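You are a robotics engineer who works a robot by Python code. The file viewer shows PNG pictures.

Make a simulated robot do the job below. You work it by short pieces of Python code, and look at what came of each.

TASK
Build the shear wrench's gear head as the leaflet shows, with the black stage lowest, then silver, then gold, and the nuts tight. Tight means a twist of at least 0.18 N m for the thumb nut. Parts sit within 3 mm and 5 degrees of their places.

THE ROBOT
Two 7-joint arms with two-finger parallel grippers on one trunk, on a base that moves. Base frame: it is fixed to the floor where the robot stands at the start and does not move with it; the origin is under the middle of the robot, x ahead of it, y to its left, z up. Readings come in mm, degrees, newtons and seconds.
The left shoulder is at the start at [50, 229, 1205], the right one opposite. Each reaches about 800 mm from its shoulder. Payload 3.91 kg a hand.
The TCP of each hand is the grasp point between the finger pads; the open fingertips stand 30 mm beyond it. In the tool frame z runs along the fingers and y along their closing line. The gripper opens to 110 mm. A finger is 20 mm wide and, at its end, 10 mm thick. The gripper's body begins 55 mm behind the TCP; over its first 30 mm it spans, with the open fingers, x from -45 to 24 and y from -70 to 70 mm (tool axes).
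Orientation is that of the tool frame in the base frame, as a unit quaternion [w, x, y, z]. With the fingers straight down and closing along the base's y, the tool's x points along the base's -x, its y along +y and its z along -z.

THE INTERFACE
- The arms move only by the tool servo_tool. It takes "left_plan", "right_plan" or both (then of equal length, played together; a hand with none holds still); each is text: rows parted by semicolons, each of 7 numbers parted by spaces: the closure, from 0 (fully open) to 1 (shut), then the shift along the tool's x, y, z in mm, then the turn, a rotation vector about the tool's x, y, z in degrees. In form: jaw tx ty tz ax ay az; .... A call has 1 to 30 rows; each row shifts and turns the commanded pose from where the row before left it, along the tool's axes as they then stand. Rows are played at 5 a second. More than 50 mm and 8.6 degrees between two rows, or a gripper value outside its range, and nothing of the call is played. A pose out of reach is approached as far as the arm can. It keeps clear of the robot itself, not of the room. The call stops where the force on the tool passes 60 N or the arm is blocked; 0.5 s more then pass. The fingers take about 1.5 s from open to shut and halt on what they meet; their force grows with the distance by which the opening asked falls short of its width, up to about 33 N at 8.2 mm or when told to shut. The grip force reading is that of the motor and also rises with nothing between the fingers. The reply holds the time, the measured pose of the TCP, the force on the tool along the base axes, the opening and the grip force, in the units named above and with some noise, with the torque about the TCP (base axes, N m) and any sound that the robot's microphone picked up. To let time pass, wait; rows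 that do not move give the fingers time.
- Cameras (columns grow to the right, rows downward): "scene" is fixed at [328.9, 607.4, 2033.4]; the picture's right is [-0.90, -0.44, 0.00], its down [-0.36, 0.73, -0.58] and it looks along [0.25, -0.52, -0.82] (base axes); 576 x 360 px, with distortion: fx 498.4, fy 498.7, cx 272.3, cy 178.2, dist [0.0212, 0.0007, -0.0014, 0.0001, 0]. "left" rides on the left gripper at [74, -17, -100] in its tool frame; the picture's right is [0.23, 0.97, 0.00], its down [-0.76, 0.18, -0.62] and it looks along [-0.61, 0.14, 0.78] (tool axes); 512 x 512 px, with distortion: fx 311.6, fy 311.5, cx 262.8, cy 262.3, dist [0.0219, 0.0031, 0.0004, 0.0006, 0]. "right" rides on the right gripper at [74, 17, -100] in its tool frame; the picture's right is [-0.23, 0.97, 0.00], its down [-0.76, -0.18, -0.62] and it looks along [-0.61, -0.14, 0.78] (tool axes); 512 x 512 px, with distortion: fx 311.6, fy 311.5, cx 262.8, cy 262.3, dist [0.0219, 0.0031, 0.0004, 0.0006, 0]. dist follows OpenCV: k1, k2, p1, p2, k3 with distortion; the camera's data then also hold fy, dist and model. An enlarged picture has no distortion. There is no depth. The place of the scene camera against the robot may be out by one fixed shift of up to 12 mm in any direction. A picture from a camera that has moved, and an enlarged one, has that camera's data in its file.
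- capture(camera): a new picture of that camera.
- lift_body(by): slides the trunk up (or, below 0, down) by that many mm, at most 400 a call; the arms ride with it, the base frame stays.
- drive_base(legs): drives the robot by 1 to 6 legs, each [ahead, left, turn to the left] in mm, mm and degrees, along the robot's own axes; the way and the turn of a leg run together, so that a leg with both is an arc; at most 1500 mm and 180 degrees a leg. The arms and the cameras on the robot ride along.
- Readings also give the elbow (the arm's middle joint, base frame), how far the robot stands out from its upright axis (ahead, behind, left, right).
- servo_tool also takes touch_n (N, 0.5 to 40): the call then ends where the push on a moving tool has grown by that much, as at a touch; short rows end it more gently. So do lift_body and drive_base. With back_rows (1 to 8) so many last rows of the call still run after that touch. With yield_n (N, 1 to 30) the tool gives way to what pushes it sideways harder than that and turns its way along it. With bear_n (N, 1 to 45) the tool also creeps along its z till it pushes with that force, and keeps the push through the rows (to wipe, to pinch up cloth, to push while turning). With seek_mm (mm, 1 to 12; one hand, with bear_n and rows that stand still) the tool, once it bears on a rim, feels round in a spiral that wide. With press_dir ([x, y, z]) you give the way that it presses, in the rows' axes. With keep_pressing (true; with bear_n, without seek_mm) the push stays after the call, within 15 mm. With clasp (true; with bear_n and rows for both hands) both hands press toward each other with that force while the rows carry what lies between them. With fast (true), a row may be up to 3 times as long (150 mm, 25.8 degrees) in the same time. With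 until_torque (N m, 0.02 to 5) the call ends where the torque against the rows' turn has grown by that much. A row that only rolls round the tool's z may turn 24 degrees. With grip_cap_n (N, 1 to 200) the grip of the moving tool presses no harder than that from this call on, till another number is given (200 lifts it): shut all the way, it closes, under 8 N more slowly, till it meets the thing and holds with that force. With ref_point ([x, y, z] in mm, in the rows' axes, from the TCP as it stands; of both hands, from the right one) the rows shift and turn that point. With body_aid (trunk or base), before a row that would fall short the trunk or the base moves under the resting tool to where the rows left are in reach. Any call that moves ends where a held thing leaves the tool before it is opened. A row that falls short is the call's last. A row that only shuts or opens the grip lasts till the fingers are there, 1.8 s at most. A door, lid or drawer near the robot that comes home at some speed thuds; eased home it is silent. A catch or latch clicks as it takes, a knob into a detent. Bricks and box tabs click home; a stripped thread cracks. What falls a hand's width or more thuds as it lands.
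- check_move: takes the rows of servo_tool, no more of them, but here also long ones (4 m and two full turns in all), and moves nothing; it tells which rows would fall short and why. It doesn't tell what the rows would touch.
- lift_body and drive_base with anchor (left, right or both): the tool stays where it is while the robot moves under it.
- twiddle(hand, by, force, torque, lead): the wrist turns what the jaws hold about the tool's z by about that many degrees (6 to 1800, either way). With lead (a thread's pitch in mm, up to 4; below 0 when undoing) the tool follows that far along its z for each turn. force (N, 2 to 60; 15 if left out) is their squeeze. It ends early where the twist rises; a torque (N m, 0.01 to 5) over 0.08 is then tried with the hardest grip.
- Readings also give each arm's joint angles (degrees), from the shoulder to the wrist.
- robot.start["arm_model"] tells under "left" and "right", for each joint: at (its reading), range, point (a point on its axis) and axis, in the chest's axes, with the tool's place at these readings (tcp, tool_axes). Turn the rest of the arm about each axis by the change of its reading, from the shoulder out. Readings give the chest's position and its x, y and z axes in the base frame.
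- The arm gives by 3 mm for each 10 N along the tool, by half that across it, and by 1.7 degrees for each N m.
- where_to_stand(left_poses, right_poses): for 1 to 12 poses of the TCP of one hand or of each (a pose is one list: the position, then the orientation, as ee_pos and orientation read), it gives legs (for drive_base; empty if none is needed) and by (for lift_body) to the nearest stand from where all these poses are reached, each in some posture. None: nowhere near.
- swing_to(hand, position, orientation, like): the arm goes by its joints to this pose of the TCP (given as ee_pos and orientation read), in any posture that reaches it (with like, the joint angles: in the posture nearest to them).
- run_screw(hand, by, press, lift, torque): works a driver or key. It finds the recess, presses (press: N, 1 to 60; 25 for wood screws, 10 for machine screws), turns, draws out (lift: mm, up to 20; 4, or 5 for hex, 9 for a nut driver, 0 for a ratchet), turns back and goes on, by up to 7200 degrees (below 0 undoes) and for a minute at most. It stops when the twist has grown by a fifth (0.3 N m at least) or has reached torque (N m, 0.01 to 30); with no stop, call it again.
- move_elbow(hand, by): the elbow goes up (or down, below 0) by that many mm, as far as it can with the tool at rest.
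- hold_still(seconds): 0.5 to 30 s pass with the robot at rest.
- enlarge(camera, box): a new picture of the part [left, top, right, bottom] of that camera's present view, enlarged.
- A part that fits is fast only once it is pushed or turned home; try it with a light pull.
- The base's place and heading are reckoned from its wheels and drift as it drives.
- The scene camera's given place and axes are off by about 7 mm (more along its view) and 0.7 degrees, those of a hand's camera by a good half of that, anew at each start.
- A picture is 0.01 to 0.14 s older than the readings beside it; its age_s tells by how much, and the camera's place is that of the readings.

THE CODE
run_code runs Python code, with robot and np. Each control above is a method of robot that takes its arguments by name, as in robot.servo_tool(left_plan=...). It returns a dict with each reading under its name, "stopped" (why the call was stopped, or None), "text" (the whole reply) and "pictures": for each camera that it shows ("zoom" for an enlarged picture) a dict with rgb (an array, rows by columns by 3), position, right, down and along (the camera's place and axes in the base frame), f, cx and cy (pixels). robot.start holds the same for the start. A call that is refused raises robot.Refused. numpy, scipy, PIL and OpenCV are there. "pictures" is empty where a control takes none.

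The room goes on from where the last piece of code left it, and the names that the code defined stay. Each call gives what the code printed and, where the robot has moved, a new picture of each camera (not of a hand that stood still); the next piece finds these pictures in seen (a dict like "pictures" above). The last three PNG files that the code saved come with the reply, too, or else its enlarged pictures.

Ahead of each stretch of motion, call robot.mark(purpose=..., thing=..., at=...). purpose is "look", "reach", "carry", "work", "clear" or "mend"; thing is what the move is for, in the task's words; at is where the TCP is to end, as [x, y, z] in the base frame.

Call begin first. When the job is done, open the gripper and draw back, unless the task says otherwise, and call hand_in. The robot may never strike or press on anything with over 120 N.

Request:
begin()

```text
The code runs in /workdir/runs/start0.
clock: 0.0
left_ee_pos: [381.8, 167.7, 1140.7]
left_orientation: [0.001, -0.001, 1.0, 0.0]
left_contact_force: [0.5, 0.2, 0.7]
left_moment: [-0.03, 0.02, -0.03]
left_gripper_width: 110.1
left_finger_force: 0.0
left_joint angles: [107.5, 46.4, -86.2, 115.4, -71.9, 99.4, -109.0]
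left_elbow: [267.4, 439.8, 1276.4]
right_ee_pos: [382.0, -167.7, 1177.5]
right_orientation: [-0.001, 0.0, 1.0, 0.0]
right_contact_force: [0.6, -0.1, 0.0]
right_moment: [-0.02, 0.01, 0.01]
right_gripper_width: 110.1
right_finger_force: 0.0
right_joint angles: [95.3, 41.9, -64.4, 112.0, -74.2, 115.2, -105.4]
right_elbow: [292.9, -422.9, 1235.3]
trunk travel left (down, up): [-425.0, 78.0]
robot x, y, heading: [-0.5, -1.3, -0.2]
stands out: [427.0, 295.0, 500.0, 491.0]
chest position: [0.2, -0.9, 1204.9]
chest axes: [[1.0, 0.0, 0.0], [0.0, 1.0, 0.0], [0.0, 0.0, 1.0]]
at 0 s; pictures: scene, right, left
```

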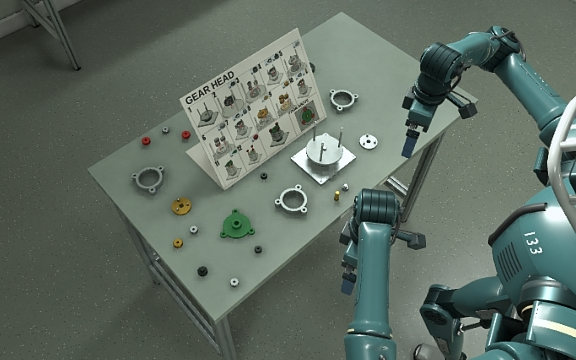

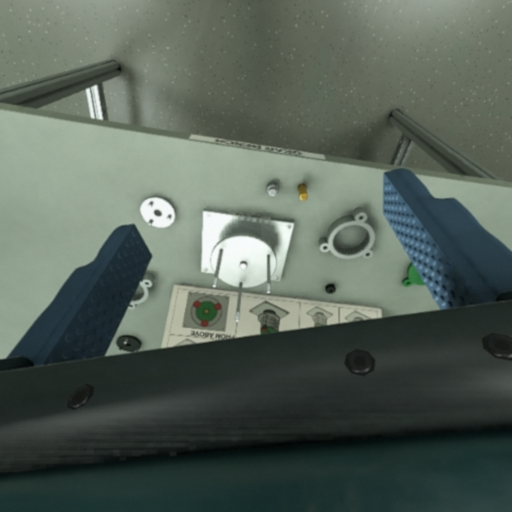

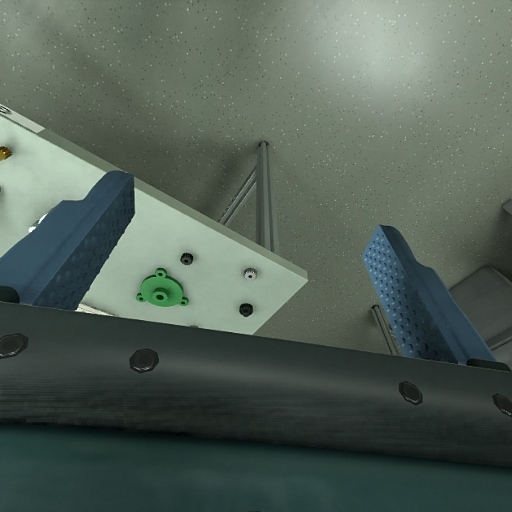

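```python
import numpy as np, cv2
from PIL import Image
print(robot.start.keys())
for k,v in robot.start['pictures'].items():
    print(k,{a:(b if a!='rgb' else b.shape) for a,b in v.items()})
print(robot.start['arm_model'])
r=robot.enlarge(camera='scene',box=[175,20,335,195])
print(r['text'])
z=r['pictures']['zoom']; print({a:(b if a!='rgb' else b.shape) for a,b in z.items()})
```

```text
dict_keys(['stopped', 'text', 'clock', 'left_ee_pos', 'left_orientation', 'left_contact_force', 'left_moment', 'left_gripper_width', 'left_finger_force', 'left_joint angles', 'left_elbow', 'right_ee_pos', 'right_orientation', 'right_contact_force', 'right_moment', 'right_gripper_width', 'right_finger_force', 'right_joint angles', 'right_elbow', 'trunk travel left (down, up)', 'robot x, y, heading', 'stands out', 'chest position', 'chest axes', 'pictures', 'arm_model'])
scene {'position': array([ 328.9,  607.4, 2033.4]), 'right': array([-0.8974, -0.4412,  0.    ]), 'down': array([-0.3608,  0.734 , -0.5753]), 'along': array([ 0.2538, -0.5163, -0.8179]), 'f': 498.4, 'cx': 272.3, 'cy': 178.2, 'fy': 498.7, 'dist': array([ 0.0212,  0.0007, -0.0014,  0.0001,  0.    ]), 'model': 'radial', 'age_s': 0.084, 'rgb': (360, 576, 3)}
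right {'position': array([ 305.7, -151.6, 1280.9]), 'right': array([0.2266, 0.974 , 0.001 ]), 'down': array([ 0.7612, -0.1777,  0.6237]), 'along': array([ 0.6077, -0.1406, -0.7817]), 'f': 311.6, 'cx': 262.8, 'cy': 262.3, 'fy': 311.5, 'dist': array([0.0219, 0.0031, 0.0004, 0.0006, 0.    ]), 'model': 'radial', 'age_s': 0.103, 'rgb': (512, 512, 3)}
left {'position': array([ 307.7,  148.9, 1241. ]), 'right': array([-0.2291,  0.9734, -0.    ]), 'down': array([0.76  , 0.1789, 0.6248]), 'along': array([ 0.6082,  0.143 , -0.7808]), 'f': 311.6, 'cx': 262.8, 'cy': 262.3, 'fy': 311.5, 'dist': array([0.0219, 0.0031, 0.0004, 0.0006, 0.    ]), 'model': 'radial', 'age_s': 0.086, 'rgb': (512, 512, 3)}
{'left': {'at': [107.53, 46.37, -86.22, 115.44, -71.91, 99.38, -108.98], 'range': [[-66.0, 170.0], [-23.0, 147.0], [-147.0, 147.0], [2.0, 144.0], [-164.0, 164.0], [-115.0, 115.0], [-172.0, 172.0]], 'point': [[50.0, 164.6, 0.0], [50.0, 229.0, 0.0], [111.2, 296.3, 19.3], [267.3, 439.6, 70.0], [315.8, 357.2, 91.9], [381.4, 167.0, 125.4], [381.5, 166.9, 70.4]], 'axis': [[0.0, -1.0, 0.0], [-0.3012, 0.0, 0.9535], [-0.6579, -0.7238, -0.2079], [0.3461, -0.0455, -0.9371], [-0.3213, 0.9327, -0.1639], [0.9454, 0.326, 0.0019], [-0.0022, 0.0004, 1.0]], 'slides': [False, False, False, False, False, False, False], 'tcp': [381.8, 166.9, -64.6], 'tool_axes': [[-1.0, -0.0007, -0.0022], [-0.0007, 1.0, -0.0004], [0.0022, -0.0004, -1.0]]}, 'right': {'at': [95.31, 41.92, -64.36, 112.04, -74.19, 115.16, -105.41], 'range': [[-66.0, 170.0], [-23.0, 147.0], [-147.0, 147.0], [2.0, 144.0], [-164.0, 164.0], [-115.0, 115.0], [-172.0, 172.0]], 'point': [[50.0, -164.6, 0.0], [50.0, -229.0, 0.0], [118.9, -291.1, 6.4], [290.9, -422.7, 31.1], [331.9, -346.3, 76.8], [381.0, -168.3, 163.6], [381.0, -168.3, 108.6]], 'axis': [[0.0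, -1.0, 0.0], [0.0926, 0.0, -0.9957], [0.7409, -0.668, 0.0689], [-0.3713, -0.322, 0.8709], [0.2406, 0.8725, 0.4252], [-0.964, 0.2658, 0.0], [0.0, 0.0001, -1.0]], 'slides': [False, False, False, False, False, False, False], 'tcp': [381.0, -168.3, -26.4], 'tool_axes': [[-1.0, 0.0001, 0.0], [0.0001, 1.0, 0.0001], [0.0, 0.0001, -1.0]]}}
2.05 times; it has an f, cx and cy of its own
{'position': array([ 328.9,  607.4, 2033.4]), 'right': array([-0.8974, -0.4412,  0.    ]), 'down': array([-0.3608,  0.734 , -0.5753]), 'along': array([ 0.2538, -0.5163, -0.8179]), 'f': 1024.1, 'cx': 323.5, 'cy': 323.7, 'age_s': 0.084, 'rgb': (358, 576, 3)}
at 0 s; pictures: 002_zoom.png
```

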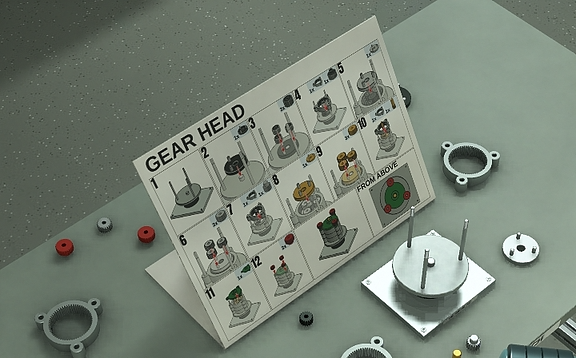

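```python
def zoom(cam,box):
    r=robot.enlarge(camera=cam,box=list(map(int,box)))
    return r['pictures']['zoom']
def save(name,im,s=1):
    if s!=1: im=cv2.resize(im,None,fx=s,fy=s,interpolation=cv2.INTER_CUBIC)
    Image.fromarray(im).save(name)
zs=[]
for b in ([178,75,268,131],[235,35,325,91],[195,105,285,161],[245,70,335,126],[205,135,295,191],[245,100,335,156]):
    zs.append(zoom('scene',b))
print([z['f'] for z in zs])
save('a.png',np.vstack([zs[0]['rgb'],zs[1]['rgb']]),2)
save('b.png',np.vstack([zs[2]['rgb'],zs[3]['rgb']]),2)
save('c.png',np.vstack([zs[4]['rgb'],zs[5]['rgb']]),2)
```

```text
[3194.6, 3194.6, 3191.5, 3191.5, 3188.6, 3191.5]
at 0 s; pictures: a.png, b.png, c.png
```

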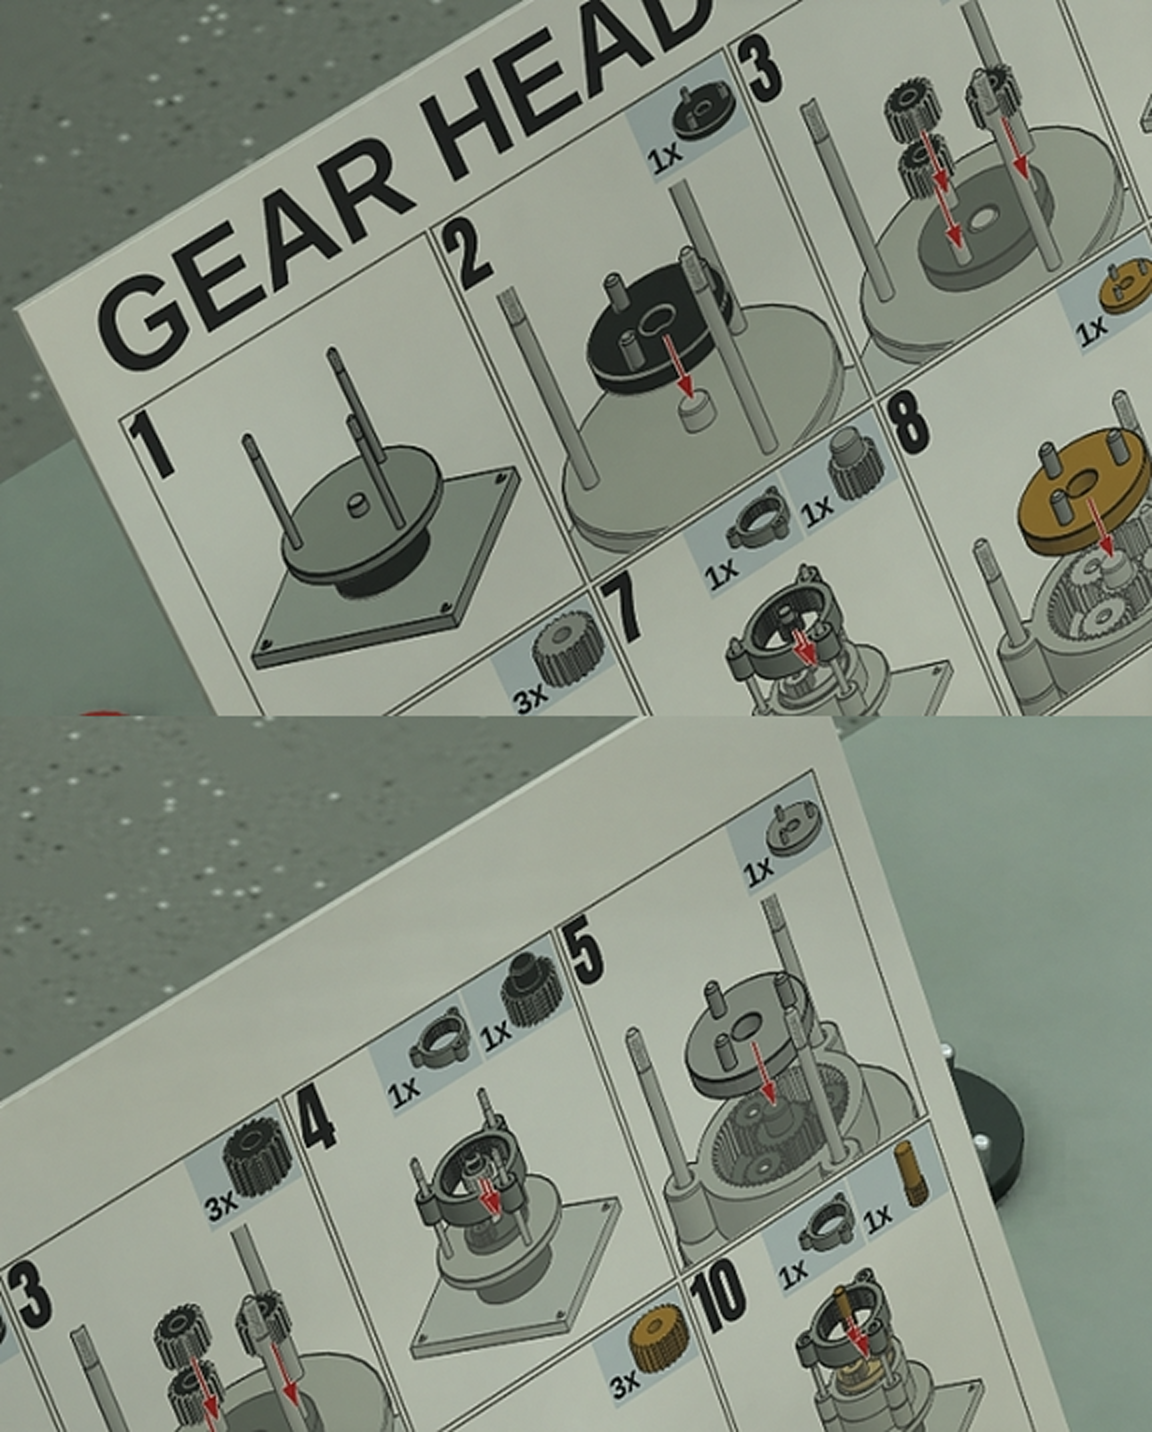

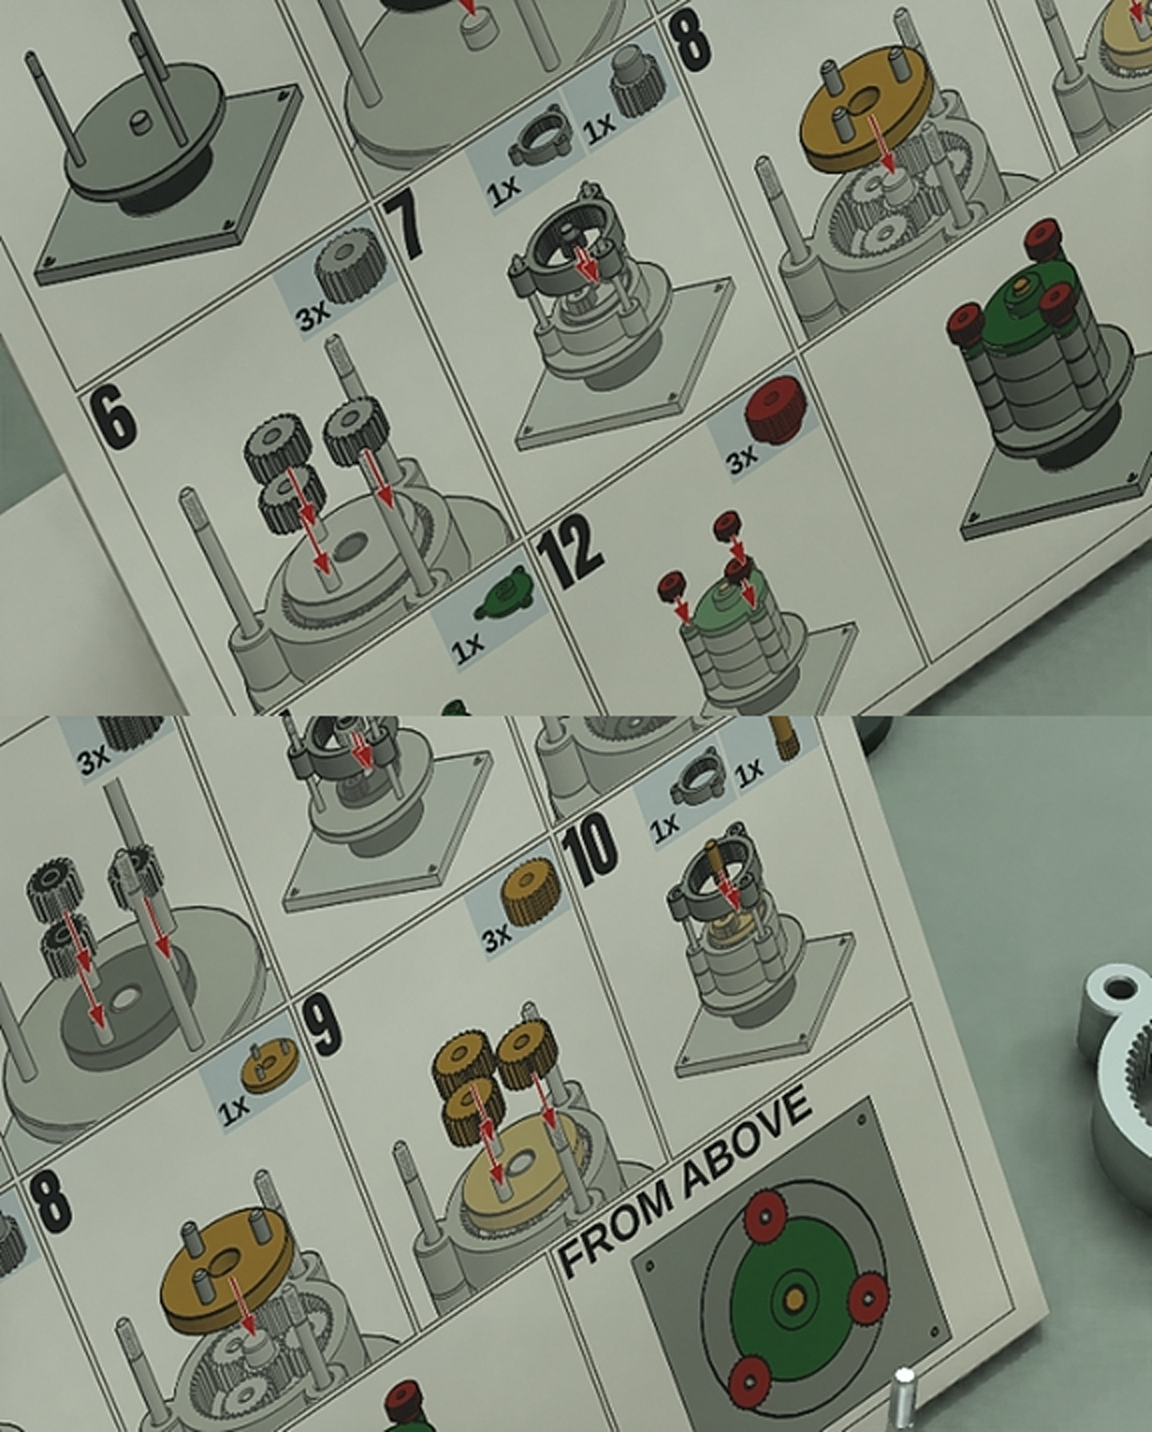

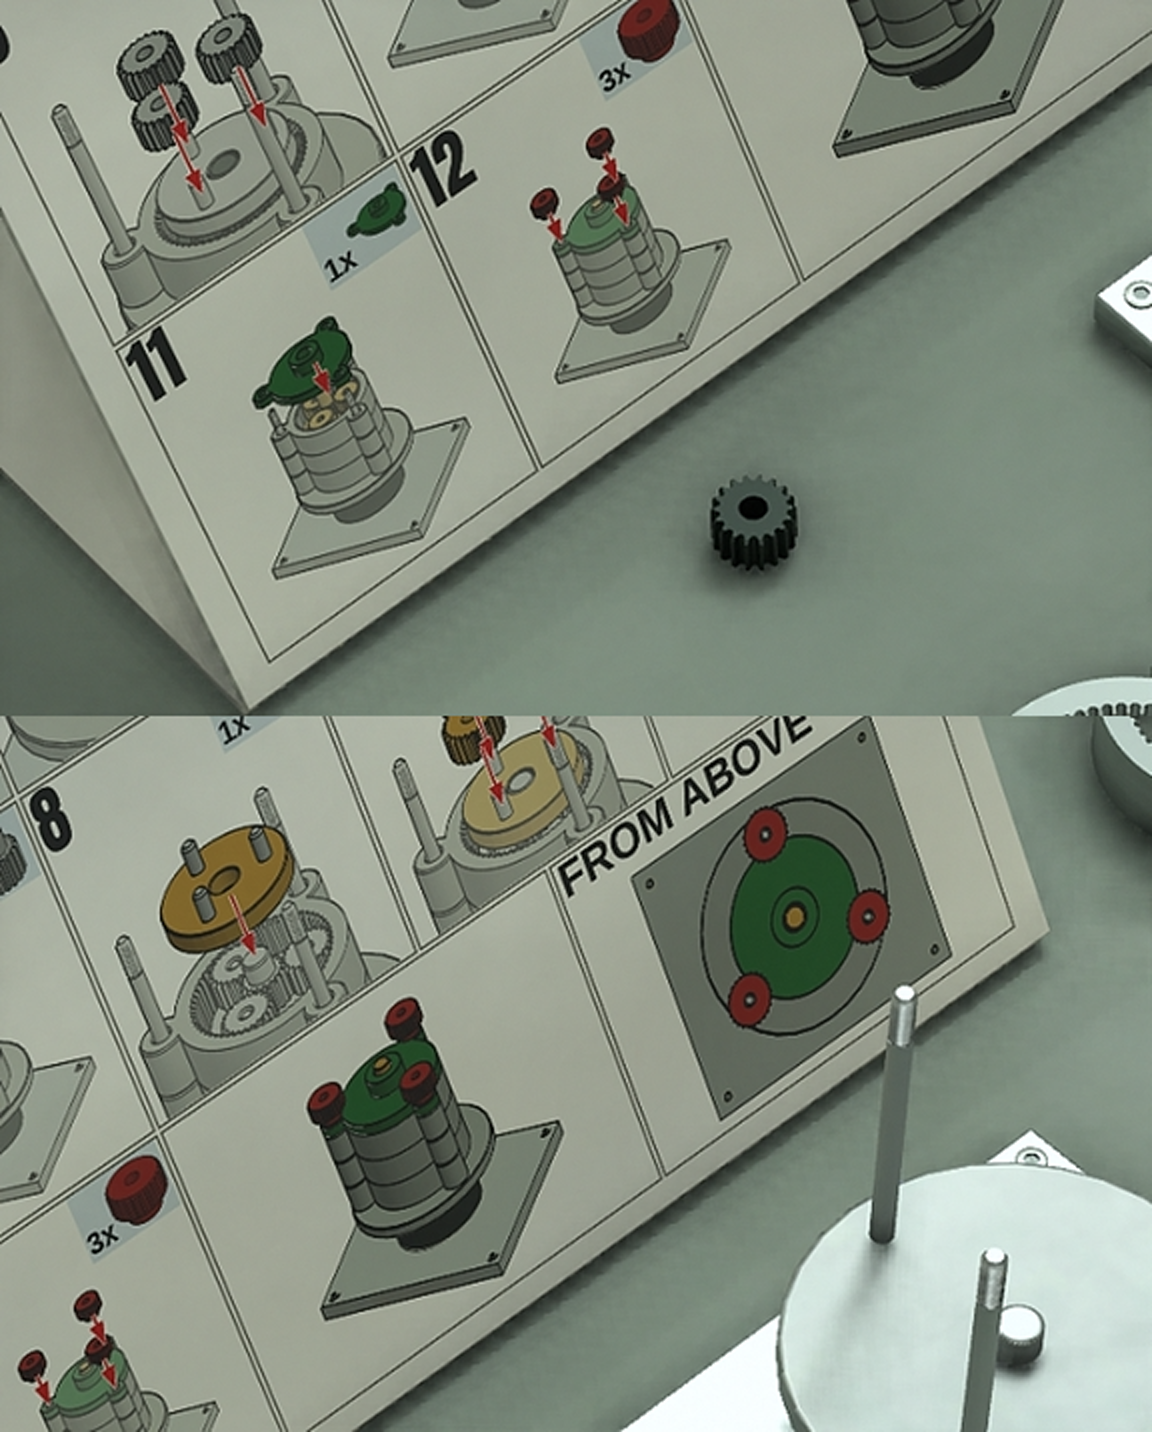

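```python
Z={}
boxes={'A':[120,110,216,170],'B':[120,160,216,220],'C':[160,210,256,270],'D':[180,245,276,305],'E':[255,160,351,220],'F':[290,115,386,175],'G':[295,60,391,120],'H':[300,160,396,220]}
for k,b in boxes.items(): Z[k]=zoom('scene',b)
save('a.png',np.vstack([np.hstack([Z['A']['rgb'],Z['B']['rgb']]),np.hstack([Z['C']['rgb'],Z['D']['rgb']])]),1.5)
save('b.png',np.vstack([np.hstack([Z['E']['rgb'],Z['F']['rgb']]),np.hstack([Z['G']['rgb'],Z['H']['rgb']])]),1.5)
save('c.png',robot.start['pictures']['scene']['rgb'],3)
```

```text
at 0 s; pictures: a.png, b.png, c.png
```

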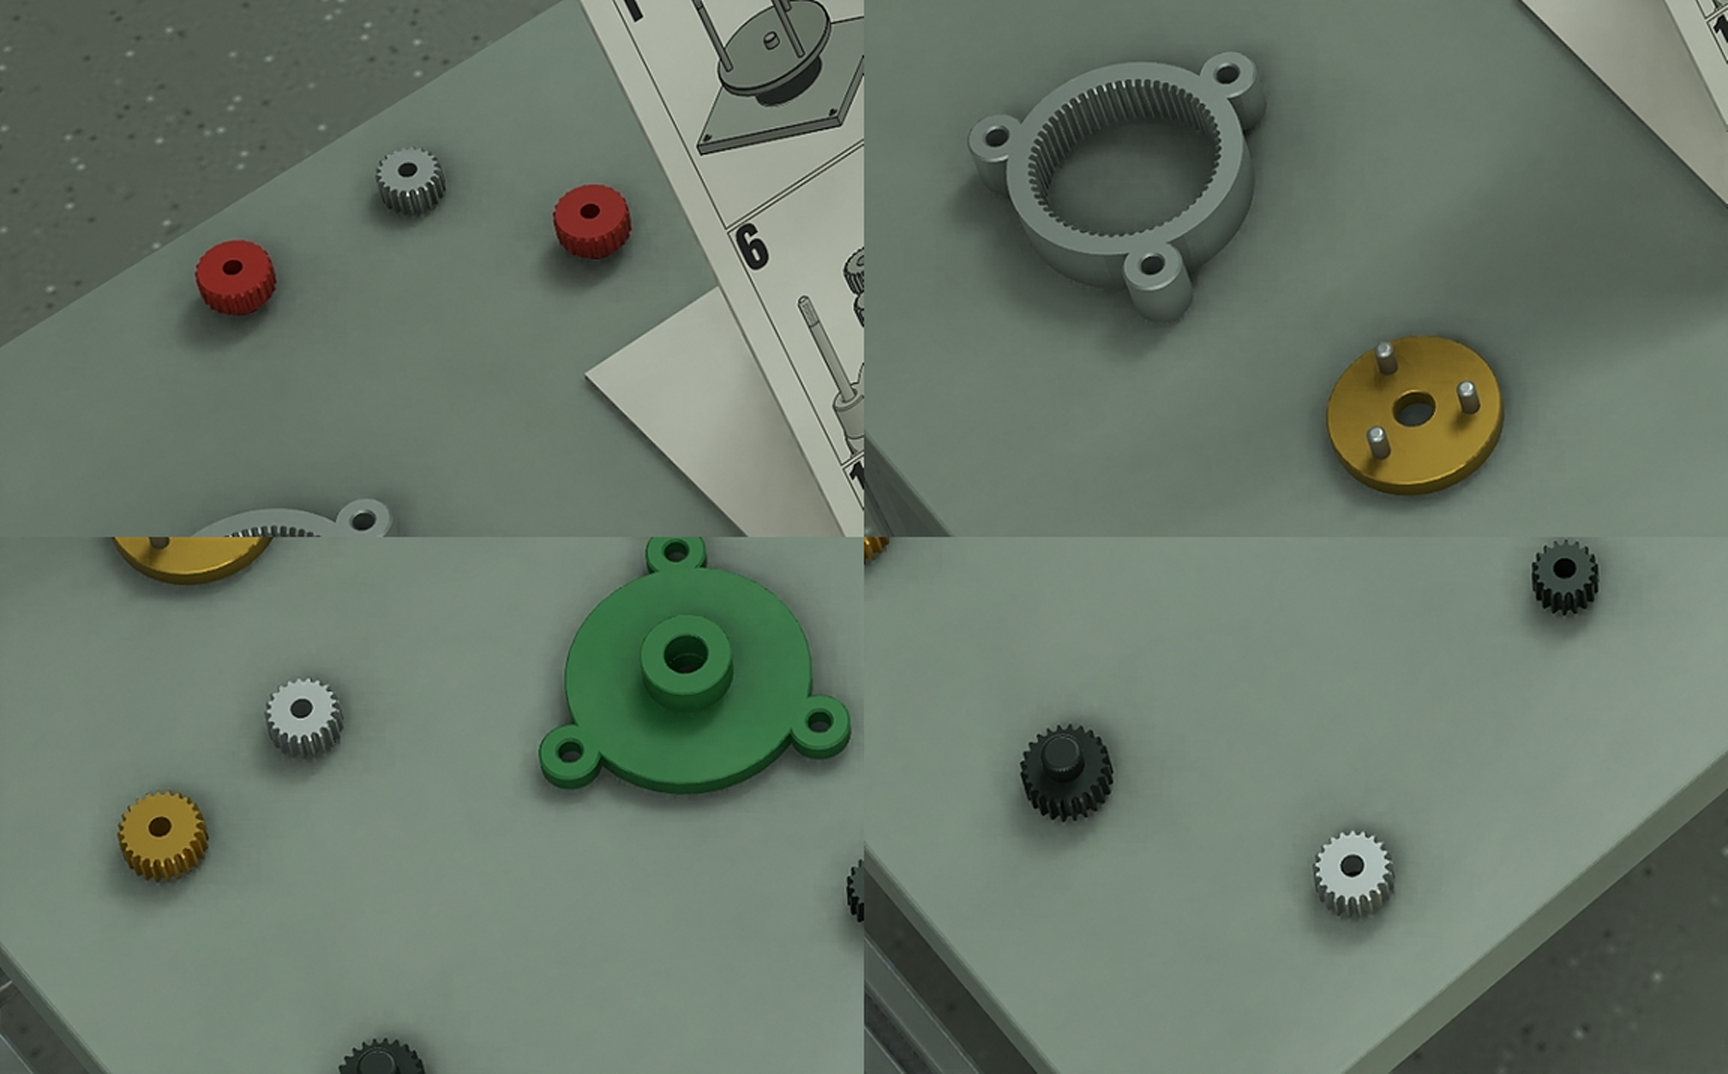

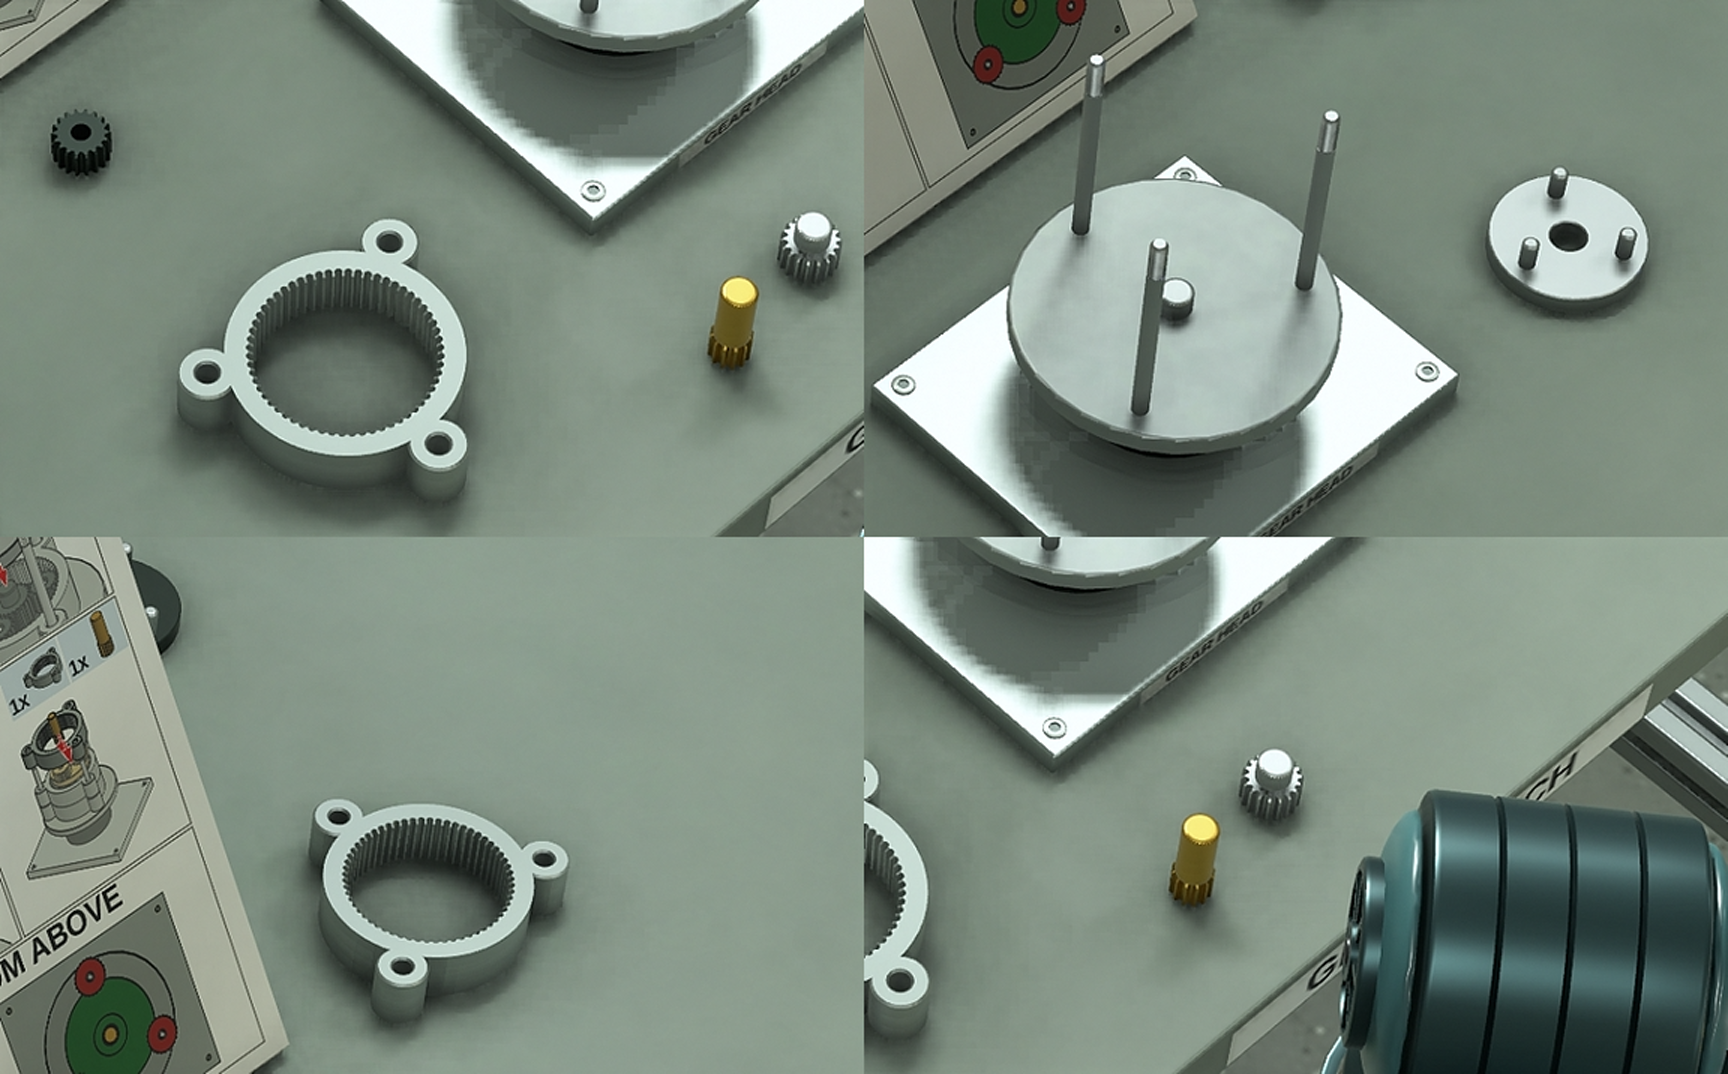

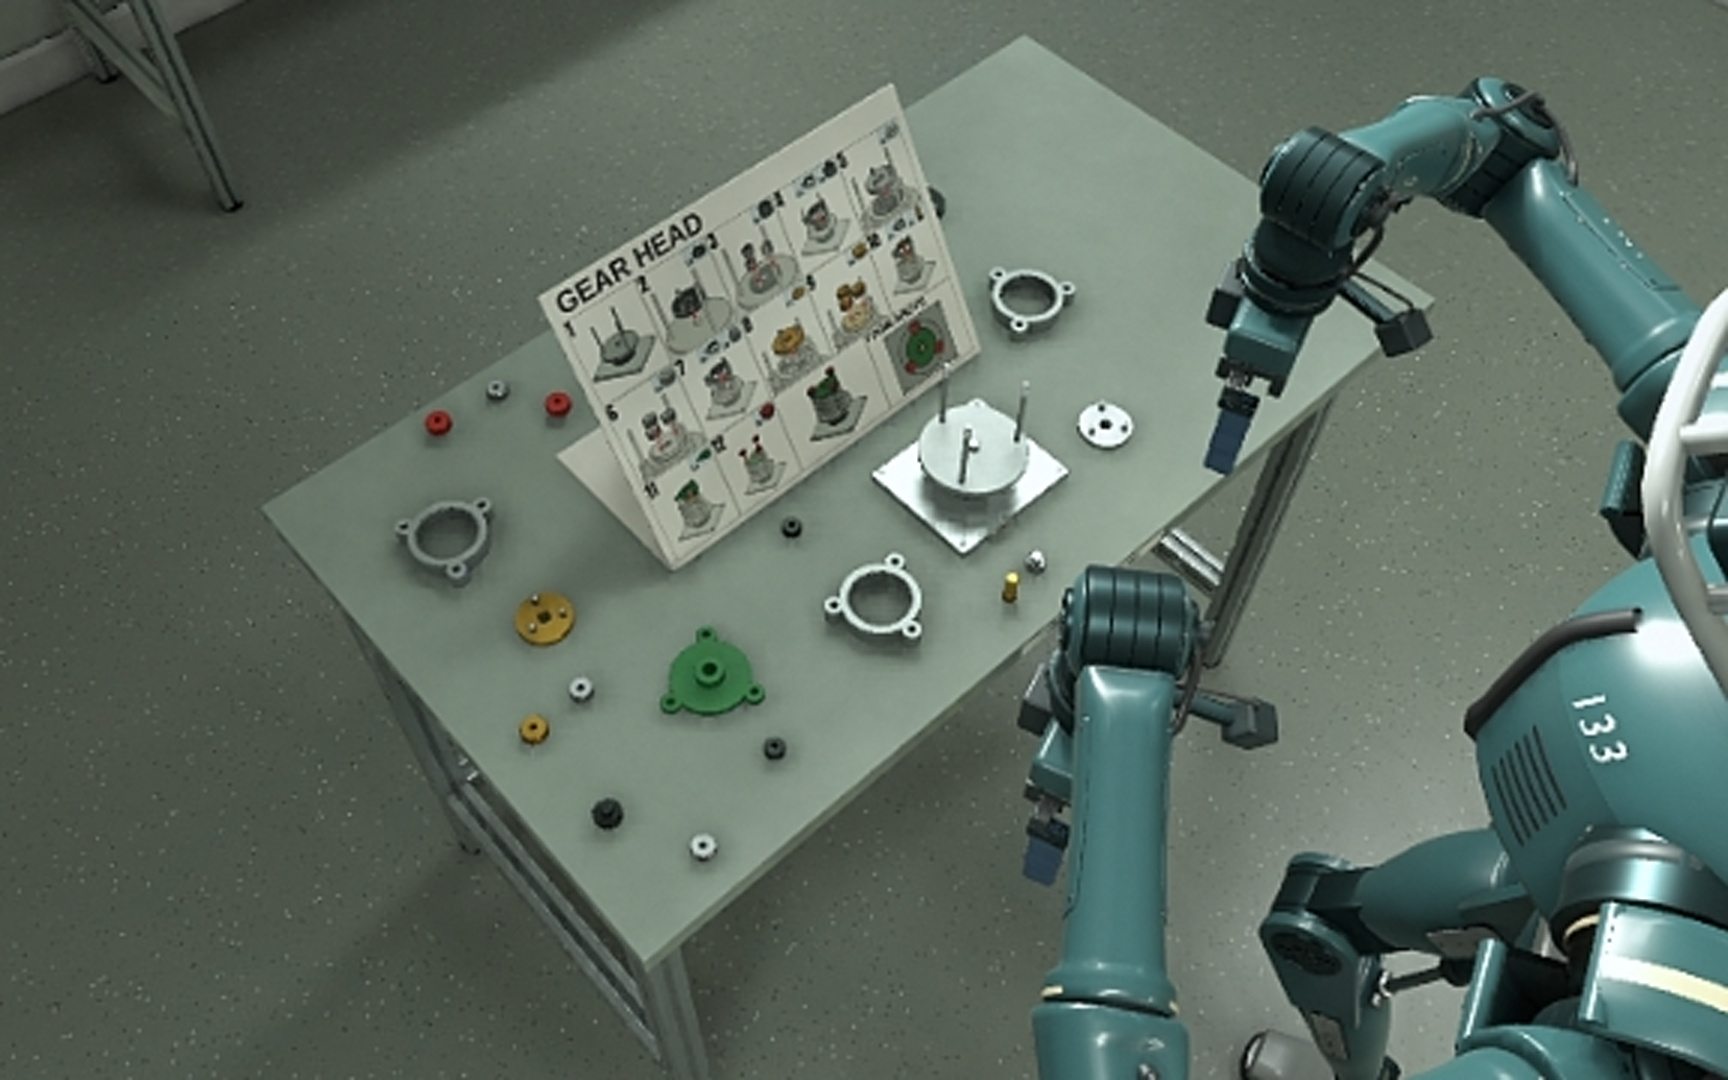

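```python
import time
def ray(p,uv):
    u,v=uv
    if 'dist' in p and p.get('dist') is not None:
        K=np.array([[p['f'],0,p['cx']],[0,p.get('fy',p['f']),p['cy']],[0,0,1.]])
        x,y=cv2.undistortPoints(np.array([[[u,v]]],float),K,np.array(p['dist'],float))[0,0]
    else:
        x=(u-p['cx'])/p['f']; y=(v-p['cy'])/p['f']
    d=np.array(p['right'])*x+np.array(p['down'])*y+np.array(p['along'])
    return np.array(p['position'],float),d/np.linalg.norm(d)
def onz(p,uv,z):
    o,d=ray(p,uv); return o+d*(z-o[2])/d[2]
def proj(p,X):
    X=np.atleast_2d(X)-p['position']
    x=X@p['right'];y=X@p['down'];w=X@p['along']
    x=x/w;y=y/w
    if 'dist' in p and p.get('dist') is not None:
        k1,k2,p1,p2,k3=p['dist']; r2=x*x+y*y; s=1+k1*r2+k2*r2*r2+k3*r2**3
        x,y=x*s+2*p1*x*y+p2*(r2+2*x*x), y*s+p1*(r2+2*y*y)+2*p2*x*y
    return np.stack([p['f']*x+p['cx'],p.get('fy',p['f'])*y+p['cy']],1)
def tri(obs):
    A=np.zeros((3,3));b=np.zeros(3);rs=[]
    for p,uv in obs:
        o,d=ray(p,uv);M=np.eye(3)-np.outer(d,d);A+=M;b+=M@o;rs.append((o,M))
    X=np.linalg.solve(A,b)
    return X,[float(np.linalg.norm(M@(X-o))) for o,M in rs]
R0={}
for k,b in {'base':[185,195,305,315],'sil':[120,175,205,260],'sun':[250,160,335,245],'ring':[305,195,390,280],'blk':[95,265,180,360]}.items(): R0[k]=zoom('right',b)
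L0={}
for k,b in {'cov':[125,240,210,325],'g':[210,250,295,335]}.items(): L0[k]=zoom('left',b)
print({k:(v['rgb'].shape,v['f'],v['cx'],v['cy']) for k,v in R0.items()})
save('a.png',R0['base']['rgb'],2)
save('b.png',np.vstack([np.hstack([R0['sil']['rgb'],R0['sun']['rgb']]),np.hstack([R0['ring']['rgb'],R0['blk']['rgb']])]),1)
save('c.png',np.hstack([L0['cov']['rgb'],L0['g']['rgb']]),1)
```

```text
{'base': ((512, 512, 3), 1330.2, 331.7, 287.0), 'sil': ((512, 512, 3), 1879.2, 858.9, 525.6), 'sun': ((512, 512, 3), 1879.2, 77.0, 616.1), 'ring': ((512, 512, 3), 1877.4, -252.7, 405.1), 'blk': ((512, 512, 3), 1684.8, 930.2, -14.6)}
at 0 s; pictures: a.png, b.png, c.png
```

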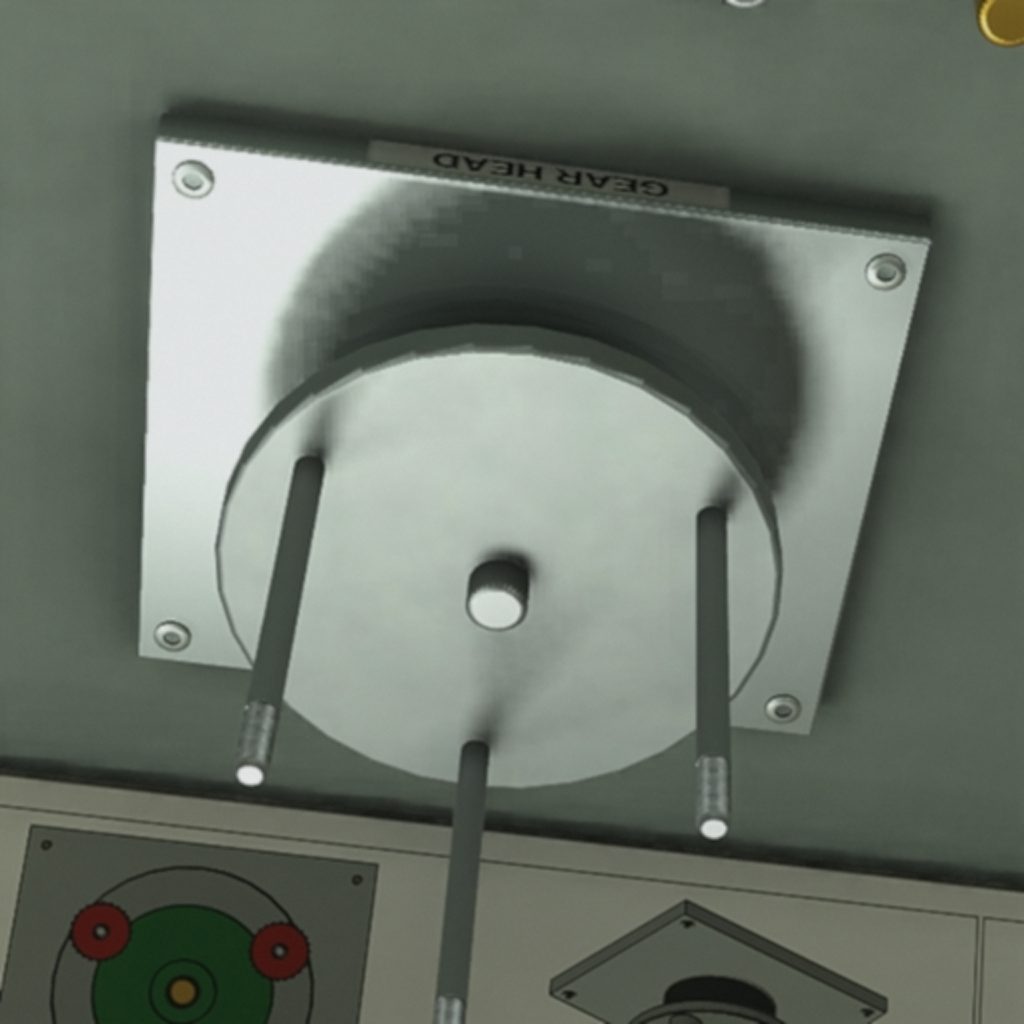

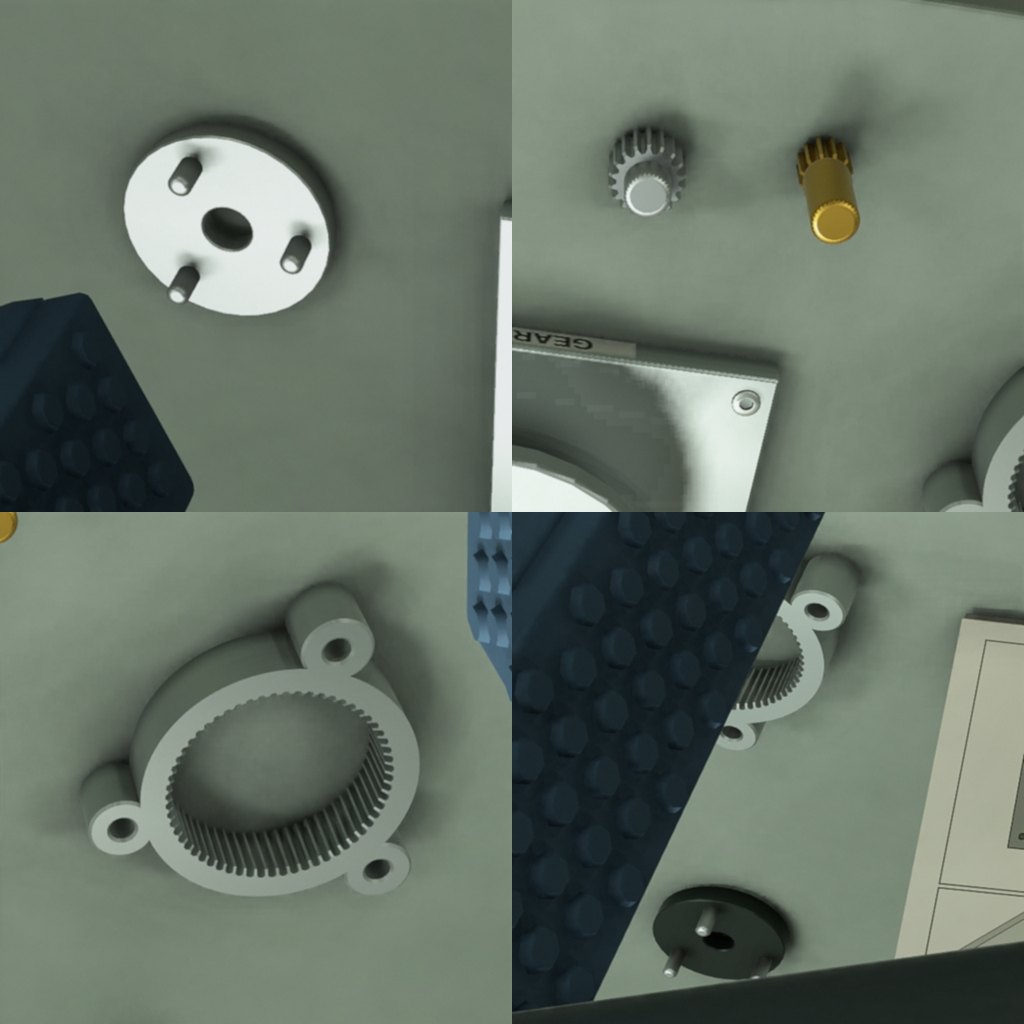

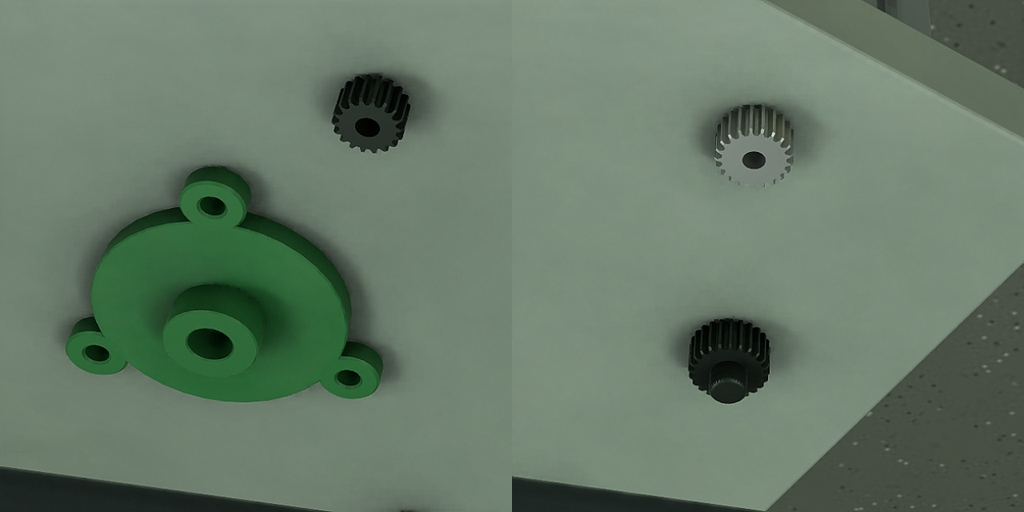

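```python
def un(uv,s,off=(0,0)): return ((uv[0]-off[0]+.5)/s-.5,(uv[1]-off[1]+.5)/s-.5)
sF=lambda uv:(Z['F'],un(uv,1.5,(864,0))); sE=lambda uv:(Z['E'],un(uv,1.5,(0,0)))
sG=lambda uv:(Z['G'],un(uv,1.5,(0,537))); sH=lambda uv:(Z['H'],un(uv,1.5,(864,537)))
sA=lambda uv:(Z['A'],un(uv,1.5,(0,0))); sB=lambda uv:(Z['B'],un(uv,1.5,(864,0)))
sC=lambda uv:(Z['C'],un(uv,1.5,(0,537))); sD=lambda uv:(Z['D'],un(uv,1.5,(864,537)))
rb=lambda uv:(R0['base'],un(uv,2))
P0={
'bolt nR':[sF((1427,372)),rb((193,179))],
'bolt nL':[sE((593,190)),rb((885,272))],
'bolt fR':[sF((1185,176)),rb((172,636))],
'bolt fL':[sF((903,385)),rb((783,709))],
'tip R':[sF((1331,116)),rb((250,775))],
'tip L':[sF((1158,244)),rb((714,828))],
'peg':[sF((1177,293)),rb((496,608))],
'silcar':[sF((1569,236)),(R0['sil'],(227,229))],
'silsun':[sH((1275,764)),(R0['sun'],(648-512,195))],
'goldsun':[sH((1200,828)),(R0['sun'],(836-512,220))],
'ringA1':[sE((438,444)),(R0['ring'],(337,650-512))],
'ringA2':[sE((389,242)),(R0['ring'],(121,827-512))],
'ringA3':[sE((206,372)),(R0['ring'],(378,868-512))],
'covc':[sC((686,654)),(L0['cov'],(210,343))],
'cov1':[sC((819,720)),(L0['cov'],(212,206))],
'cov2':[sC((676,551)),(L0['cov'],(97,353))],
'cov3':[sC((569,750)),(L0['cov'],(349,378))],
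'blkp':[sD((1564,568)),(L0['cov'],(367,127))],
'silp':[sD((1352,866)),(L0['g'],(754-512,160))],
'blksun':[sD((1062,752)),(L0['g'],(728-512,391))],
}
np.set_printoptions(precision=1,suppress=True,linewidth=150)
for k,o in P0.items():
    X,e=tri(o); print(k,X,np.round(e,1))
```

```text
bolt nR [ 506.9 -278.7  896.6] [1.6 1.6]
bolt nL [ 558.6 -170.2  882.1] [0.3 0.3]
bolt fR [ 607.9 -321.6  889.6] [5. 5.]
bolt fL [ 659.4 -210.1  880.1] [2.8 2.8]
tip R [ 550.2 -272.2 1001.1] [4.7 4.7]
tip L [ 579.7 -209.   995.6] [3.4 3.4]
peg [ 583.1 -246.8  928.6] [2.9 2.9]
silcar [ 482.7 -340.8  907.8] [3.1 3.1]
silsun [ 490.9 -180.5  894.2] [1.2 1.2]
goldsun [ 501.  -140.9  905. ] [1.1 1.1]
ringA1 [565.2 -64.  883.1] [1.2 1.2]
ringA2 [ 606.9 -121.8  885.3] [0.6 0.6]
ringA3 [638.2 -56.  881.8] [0.3 0.3]
covc [704.8  60.9 879.5] [8.4 8.4]
cov1 [661.5  58.8 871.5] [7.8 7.8]
cov2 [728.5  26.4 868.3] [9.2 9.2]
cov3 [724.2  98.  866.5] [8. 8.]
blkp [620.1  98.7 877. ] [6.1 6.1]
silp [632.9 201.2 870.5] [4.3 4.3]
blksun [720.4 210.2 874.2] [6.1 6.1]
at 0 s; pictures: none, as the robot has not moved
```

```python
for z in (860,880):
  for i in (0,1):
    Q=np.array([onz(*P0[k][i],z) for k in ('bolt nR','bolt nL','bolt fL','bolt fR')])
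    print(z,i,Q[:,:2].tolist().__repr__()[:0],Q[:,:2].round(1).tolist(),np.linalg.norm(Q-np.roll(Q,1,0),axis=1),np.linalg.norm(Q[0]-Q[2]),np.linalg.norm(Q[1]-Q[3]))
for k in 'EF': print({a:b for a,b in Z[k].items() if a!='rgb'},Z[k]['rgb'].shape)
print({a:b for a,b in R0['base'].items() if a!='rgb'})
```

```text
860 0  [[513.9, -308.7], [563.3, -185.4], [667.3, -227.3], [618.4, -351.5]] [113.  132.9 112.1 133.6] 173.75430389698784 175.05038533782323
860 1  [[524.4, -289.5], [572.3, -171.1], [674.0, -211.1], [625.7, -329.7]] [108.9 127.8 109.3 128.1] 168.90195824155816 167.3858873356445
880 0  [[510.7, -293.1], [559.3, -171.9], [661.5, -213.0], [613.5, -335.2]] [111.1 130.6 110.2 131.3] 170.79275107788106 172.06674147660246
880 1  [[514.0, -283.0], [559.6, -170.2], [656.5, -208.2], [610.4, -321.3]] [103.8 121.7 104.1 122. ] 160.8762058898567 159.4321744662863
{'position': array([ 328.9,  607.4, 2033.4]), 'right': array([-0.9, -0.4,  0. ]), 'down': array([-0.4,  0.7, -0.6]), 'along': array([ 0.3, -0.5, -0.8]), 'f': 2978.8, 'cx': 104.5, 'cy': 108.6, 'age_s': 0.084} (358, 576, 3)
{'position': array([ 328.9,  607.4, 2033.4]), 'right': array([-0.9, -0.4,  0. ]), 'down': array([-0.4,  0.7, -0.6]), 'along': array([ 0.3, -0.5, -0.8]), 'f': 2978.8, 'cx': -104.3, 'cy': 376.9, 'age_s': 0.084} (358, 576, 3)
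{'position': array([ 305.7, -151.6, 1280.9]), 'right': array([0.2, 1. , 0. ]), 'down': array([ 0.8, -0.2,  0.6]), 'along': array([ 0.6, -0.1, -0.8]), 'f': 1330.2, 'cx': 331.7, 'cy': 287.0, 'age_s': 0.103}
at 0 s; pictures: none, as the robot has not moved
```

```python
from scipy.spatial.transform import Rotation as Rot
from scipy.optimize import least_squares
def camR(p): 
    R=np.stack([p['right'],p['down'],p['along']],1); u,s,vt=np.linalg.svd(R); return u@vt
def adj(p,d):
    R=camR(p); q=dict(p); R2=R@Rot.from_rotvec(np.radians(d[3:6])).as_matrix()
    q['position']=p['position']+R@d[:3]; q['right'],q['down'],q['along']=R2.T; return q
def which(p):
    for i,k in enumerate(('scene','right','left')):
        if np.linalg.norm(p['position']-robot.start['pictures'][k]['position'])<10: return i
names=list(P0)
X0=np.array([tri(P0[k])[0] for k in names])
same=[('bolt nR','bolt nL'),('bolt nR','bolt fL'),('bolt nR','bolt fR'),('tip R','tip L'),('ringA1','ringA2'),('ringA1','ringA3'),('cov1','cov2'),('cov1','cov3'),('blkp','silp')]
def res(x):
    d=x[:18].reshape(3,6);X=x[18:].reshape(-1,3);r=[]
    for k,Xi in zip(names,X):
        for p,uv in P0[k]: r+=list((proj(adj(p,d[which(p)]),Xi)[0]-uv)/0.7)
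    r+=list(d[0]/[8,8,12,.6,.6,.6])+list(d[1]/[3,3,4,.35,.35,.35])+list(d[2]/[3,3,4,.35,.35,.35])
    I=names.index
    for a,b in same: r.append((X[I(a),2]-X[I(b),2])/.1)
    r.append((X[I('cov1'),2]-X[I('bolt nR'),2])/5); r.append((X[I('ringA1'),2]-X[I('bolt nR'),2]-12)/5)
    return np.array(r)
s=least_squares(res,np.r_[np.zeros(18),X0.ravel()])
np.set_printoptions(precision=2,suppress=True,linewidth=150)
print(s.cost,s.x[:18].reshape(3,6))
D0=s.x[:18].reshape(3,6)
for k,X in zip(names,s.x[18:].reshape(-1,3)): print(k,X)
print(np.round(s.fun[:80],1))
```

```text
9.321270770323148 [[-2.93 -0.06  2.16 -0.51 -0.8  -0.21]
 [-0.03 -0.01  2.61  0.13 -0.22 -0.4 ]
 [ 0.42 -0.16 -3.1  -0.17 -0.12  0.43]]
bolt nR [ 533.6  -297.7   840.92]
bolt nL [ 582.38 -174.22  840.92]
bolt fR [ 639.14 -339.3   840.92]
bolt fL [ 687.78 -215.33  840.93]
tip R [ 576.52 -284.29  963.56]
tip L [ 604.35 -213.74  963.55]
peg [ 610.39 -256.65  887.47]
silcar [ 511.91 -374.29  839.39]
silsun [ 512.23 -186.79  849.73]
goldsun [ 521.   -142.86  865.91]
ringA1 [585.31 -60.36 850.04]
ringA2 [ 630.16 -121.22  850.02]
ringA3 [660.52 -51.45 850.05]
covc [730.52  60.06 850.55]
cov1 [687.25  56.7  838.55]
cov2 [755.31  23.89 838.56]
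cov3 [749.82  99.41 838.55]
blkp [644.71  98.32 842.86]
silp [654.88 207.6  842.86]
blksun [743.58 217.35 850.78]
[ 0.1 -0.   0.   0.  -0.1 -0.1  0.  -0.1  0.1  0.6 -0.3  0.4 -0.3 -0.5  0.1 -0.5 -0.2  0.3 -0.2  0.   0.1 -0.1  0.1  0.  -0.3 -1.1  0.4 -0.8  0.2
  0.6 -0.1  0.3 -0.4 -0.7  0.1 -0.4  0.6  1.  -0.2  0.6 -0.4 -0.6  0.1 -0.4  0.5 -0.1  0.2  0.3 -0.   0.8 -0.3  0.2  0.  -0.2  0.1 -0.   0.   0.4
 -0.2  0.2 -0.3 -0.4  0.2 -0.4  0.3  0.5 -0.3  0.4 -0.1 -0.3  0.2 -0.2  0.  -0.4  0.3 -0.1  0.   0.3 -0.2  0.1]
at 0 s; pictures: none, as the robot has not moved
```

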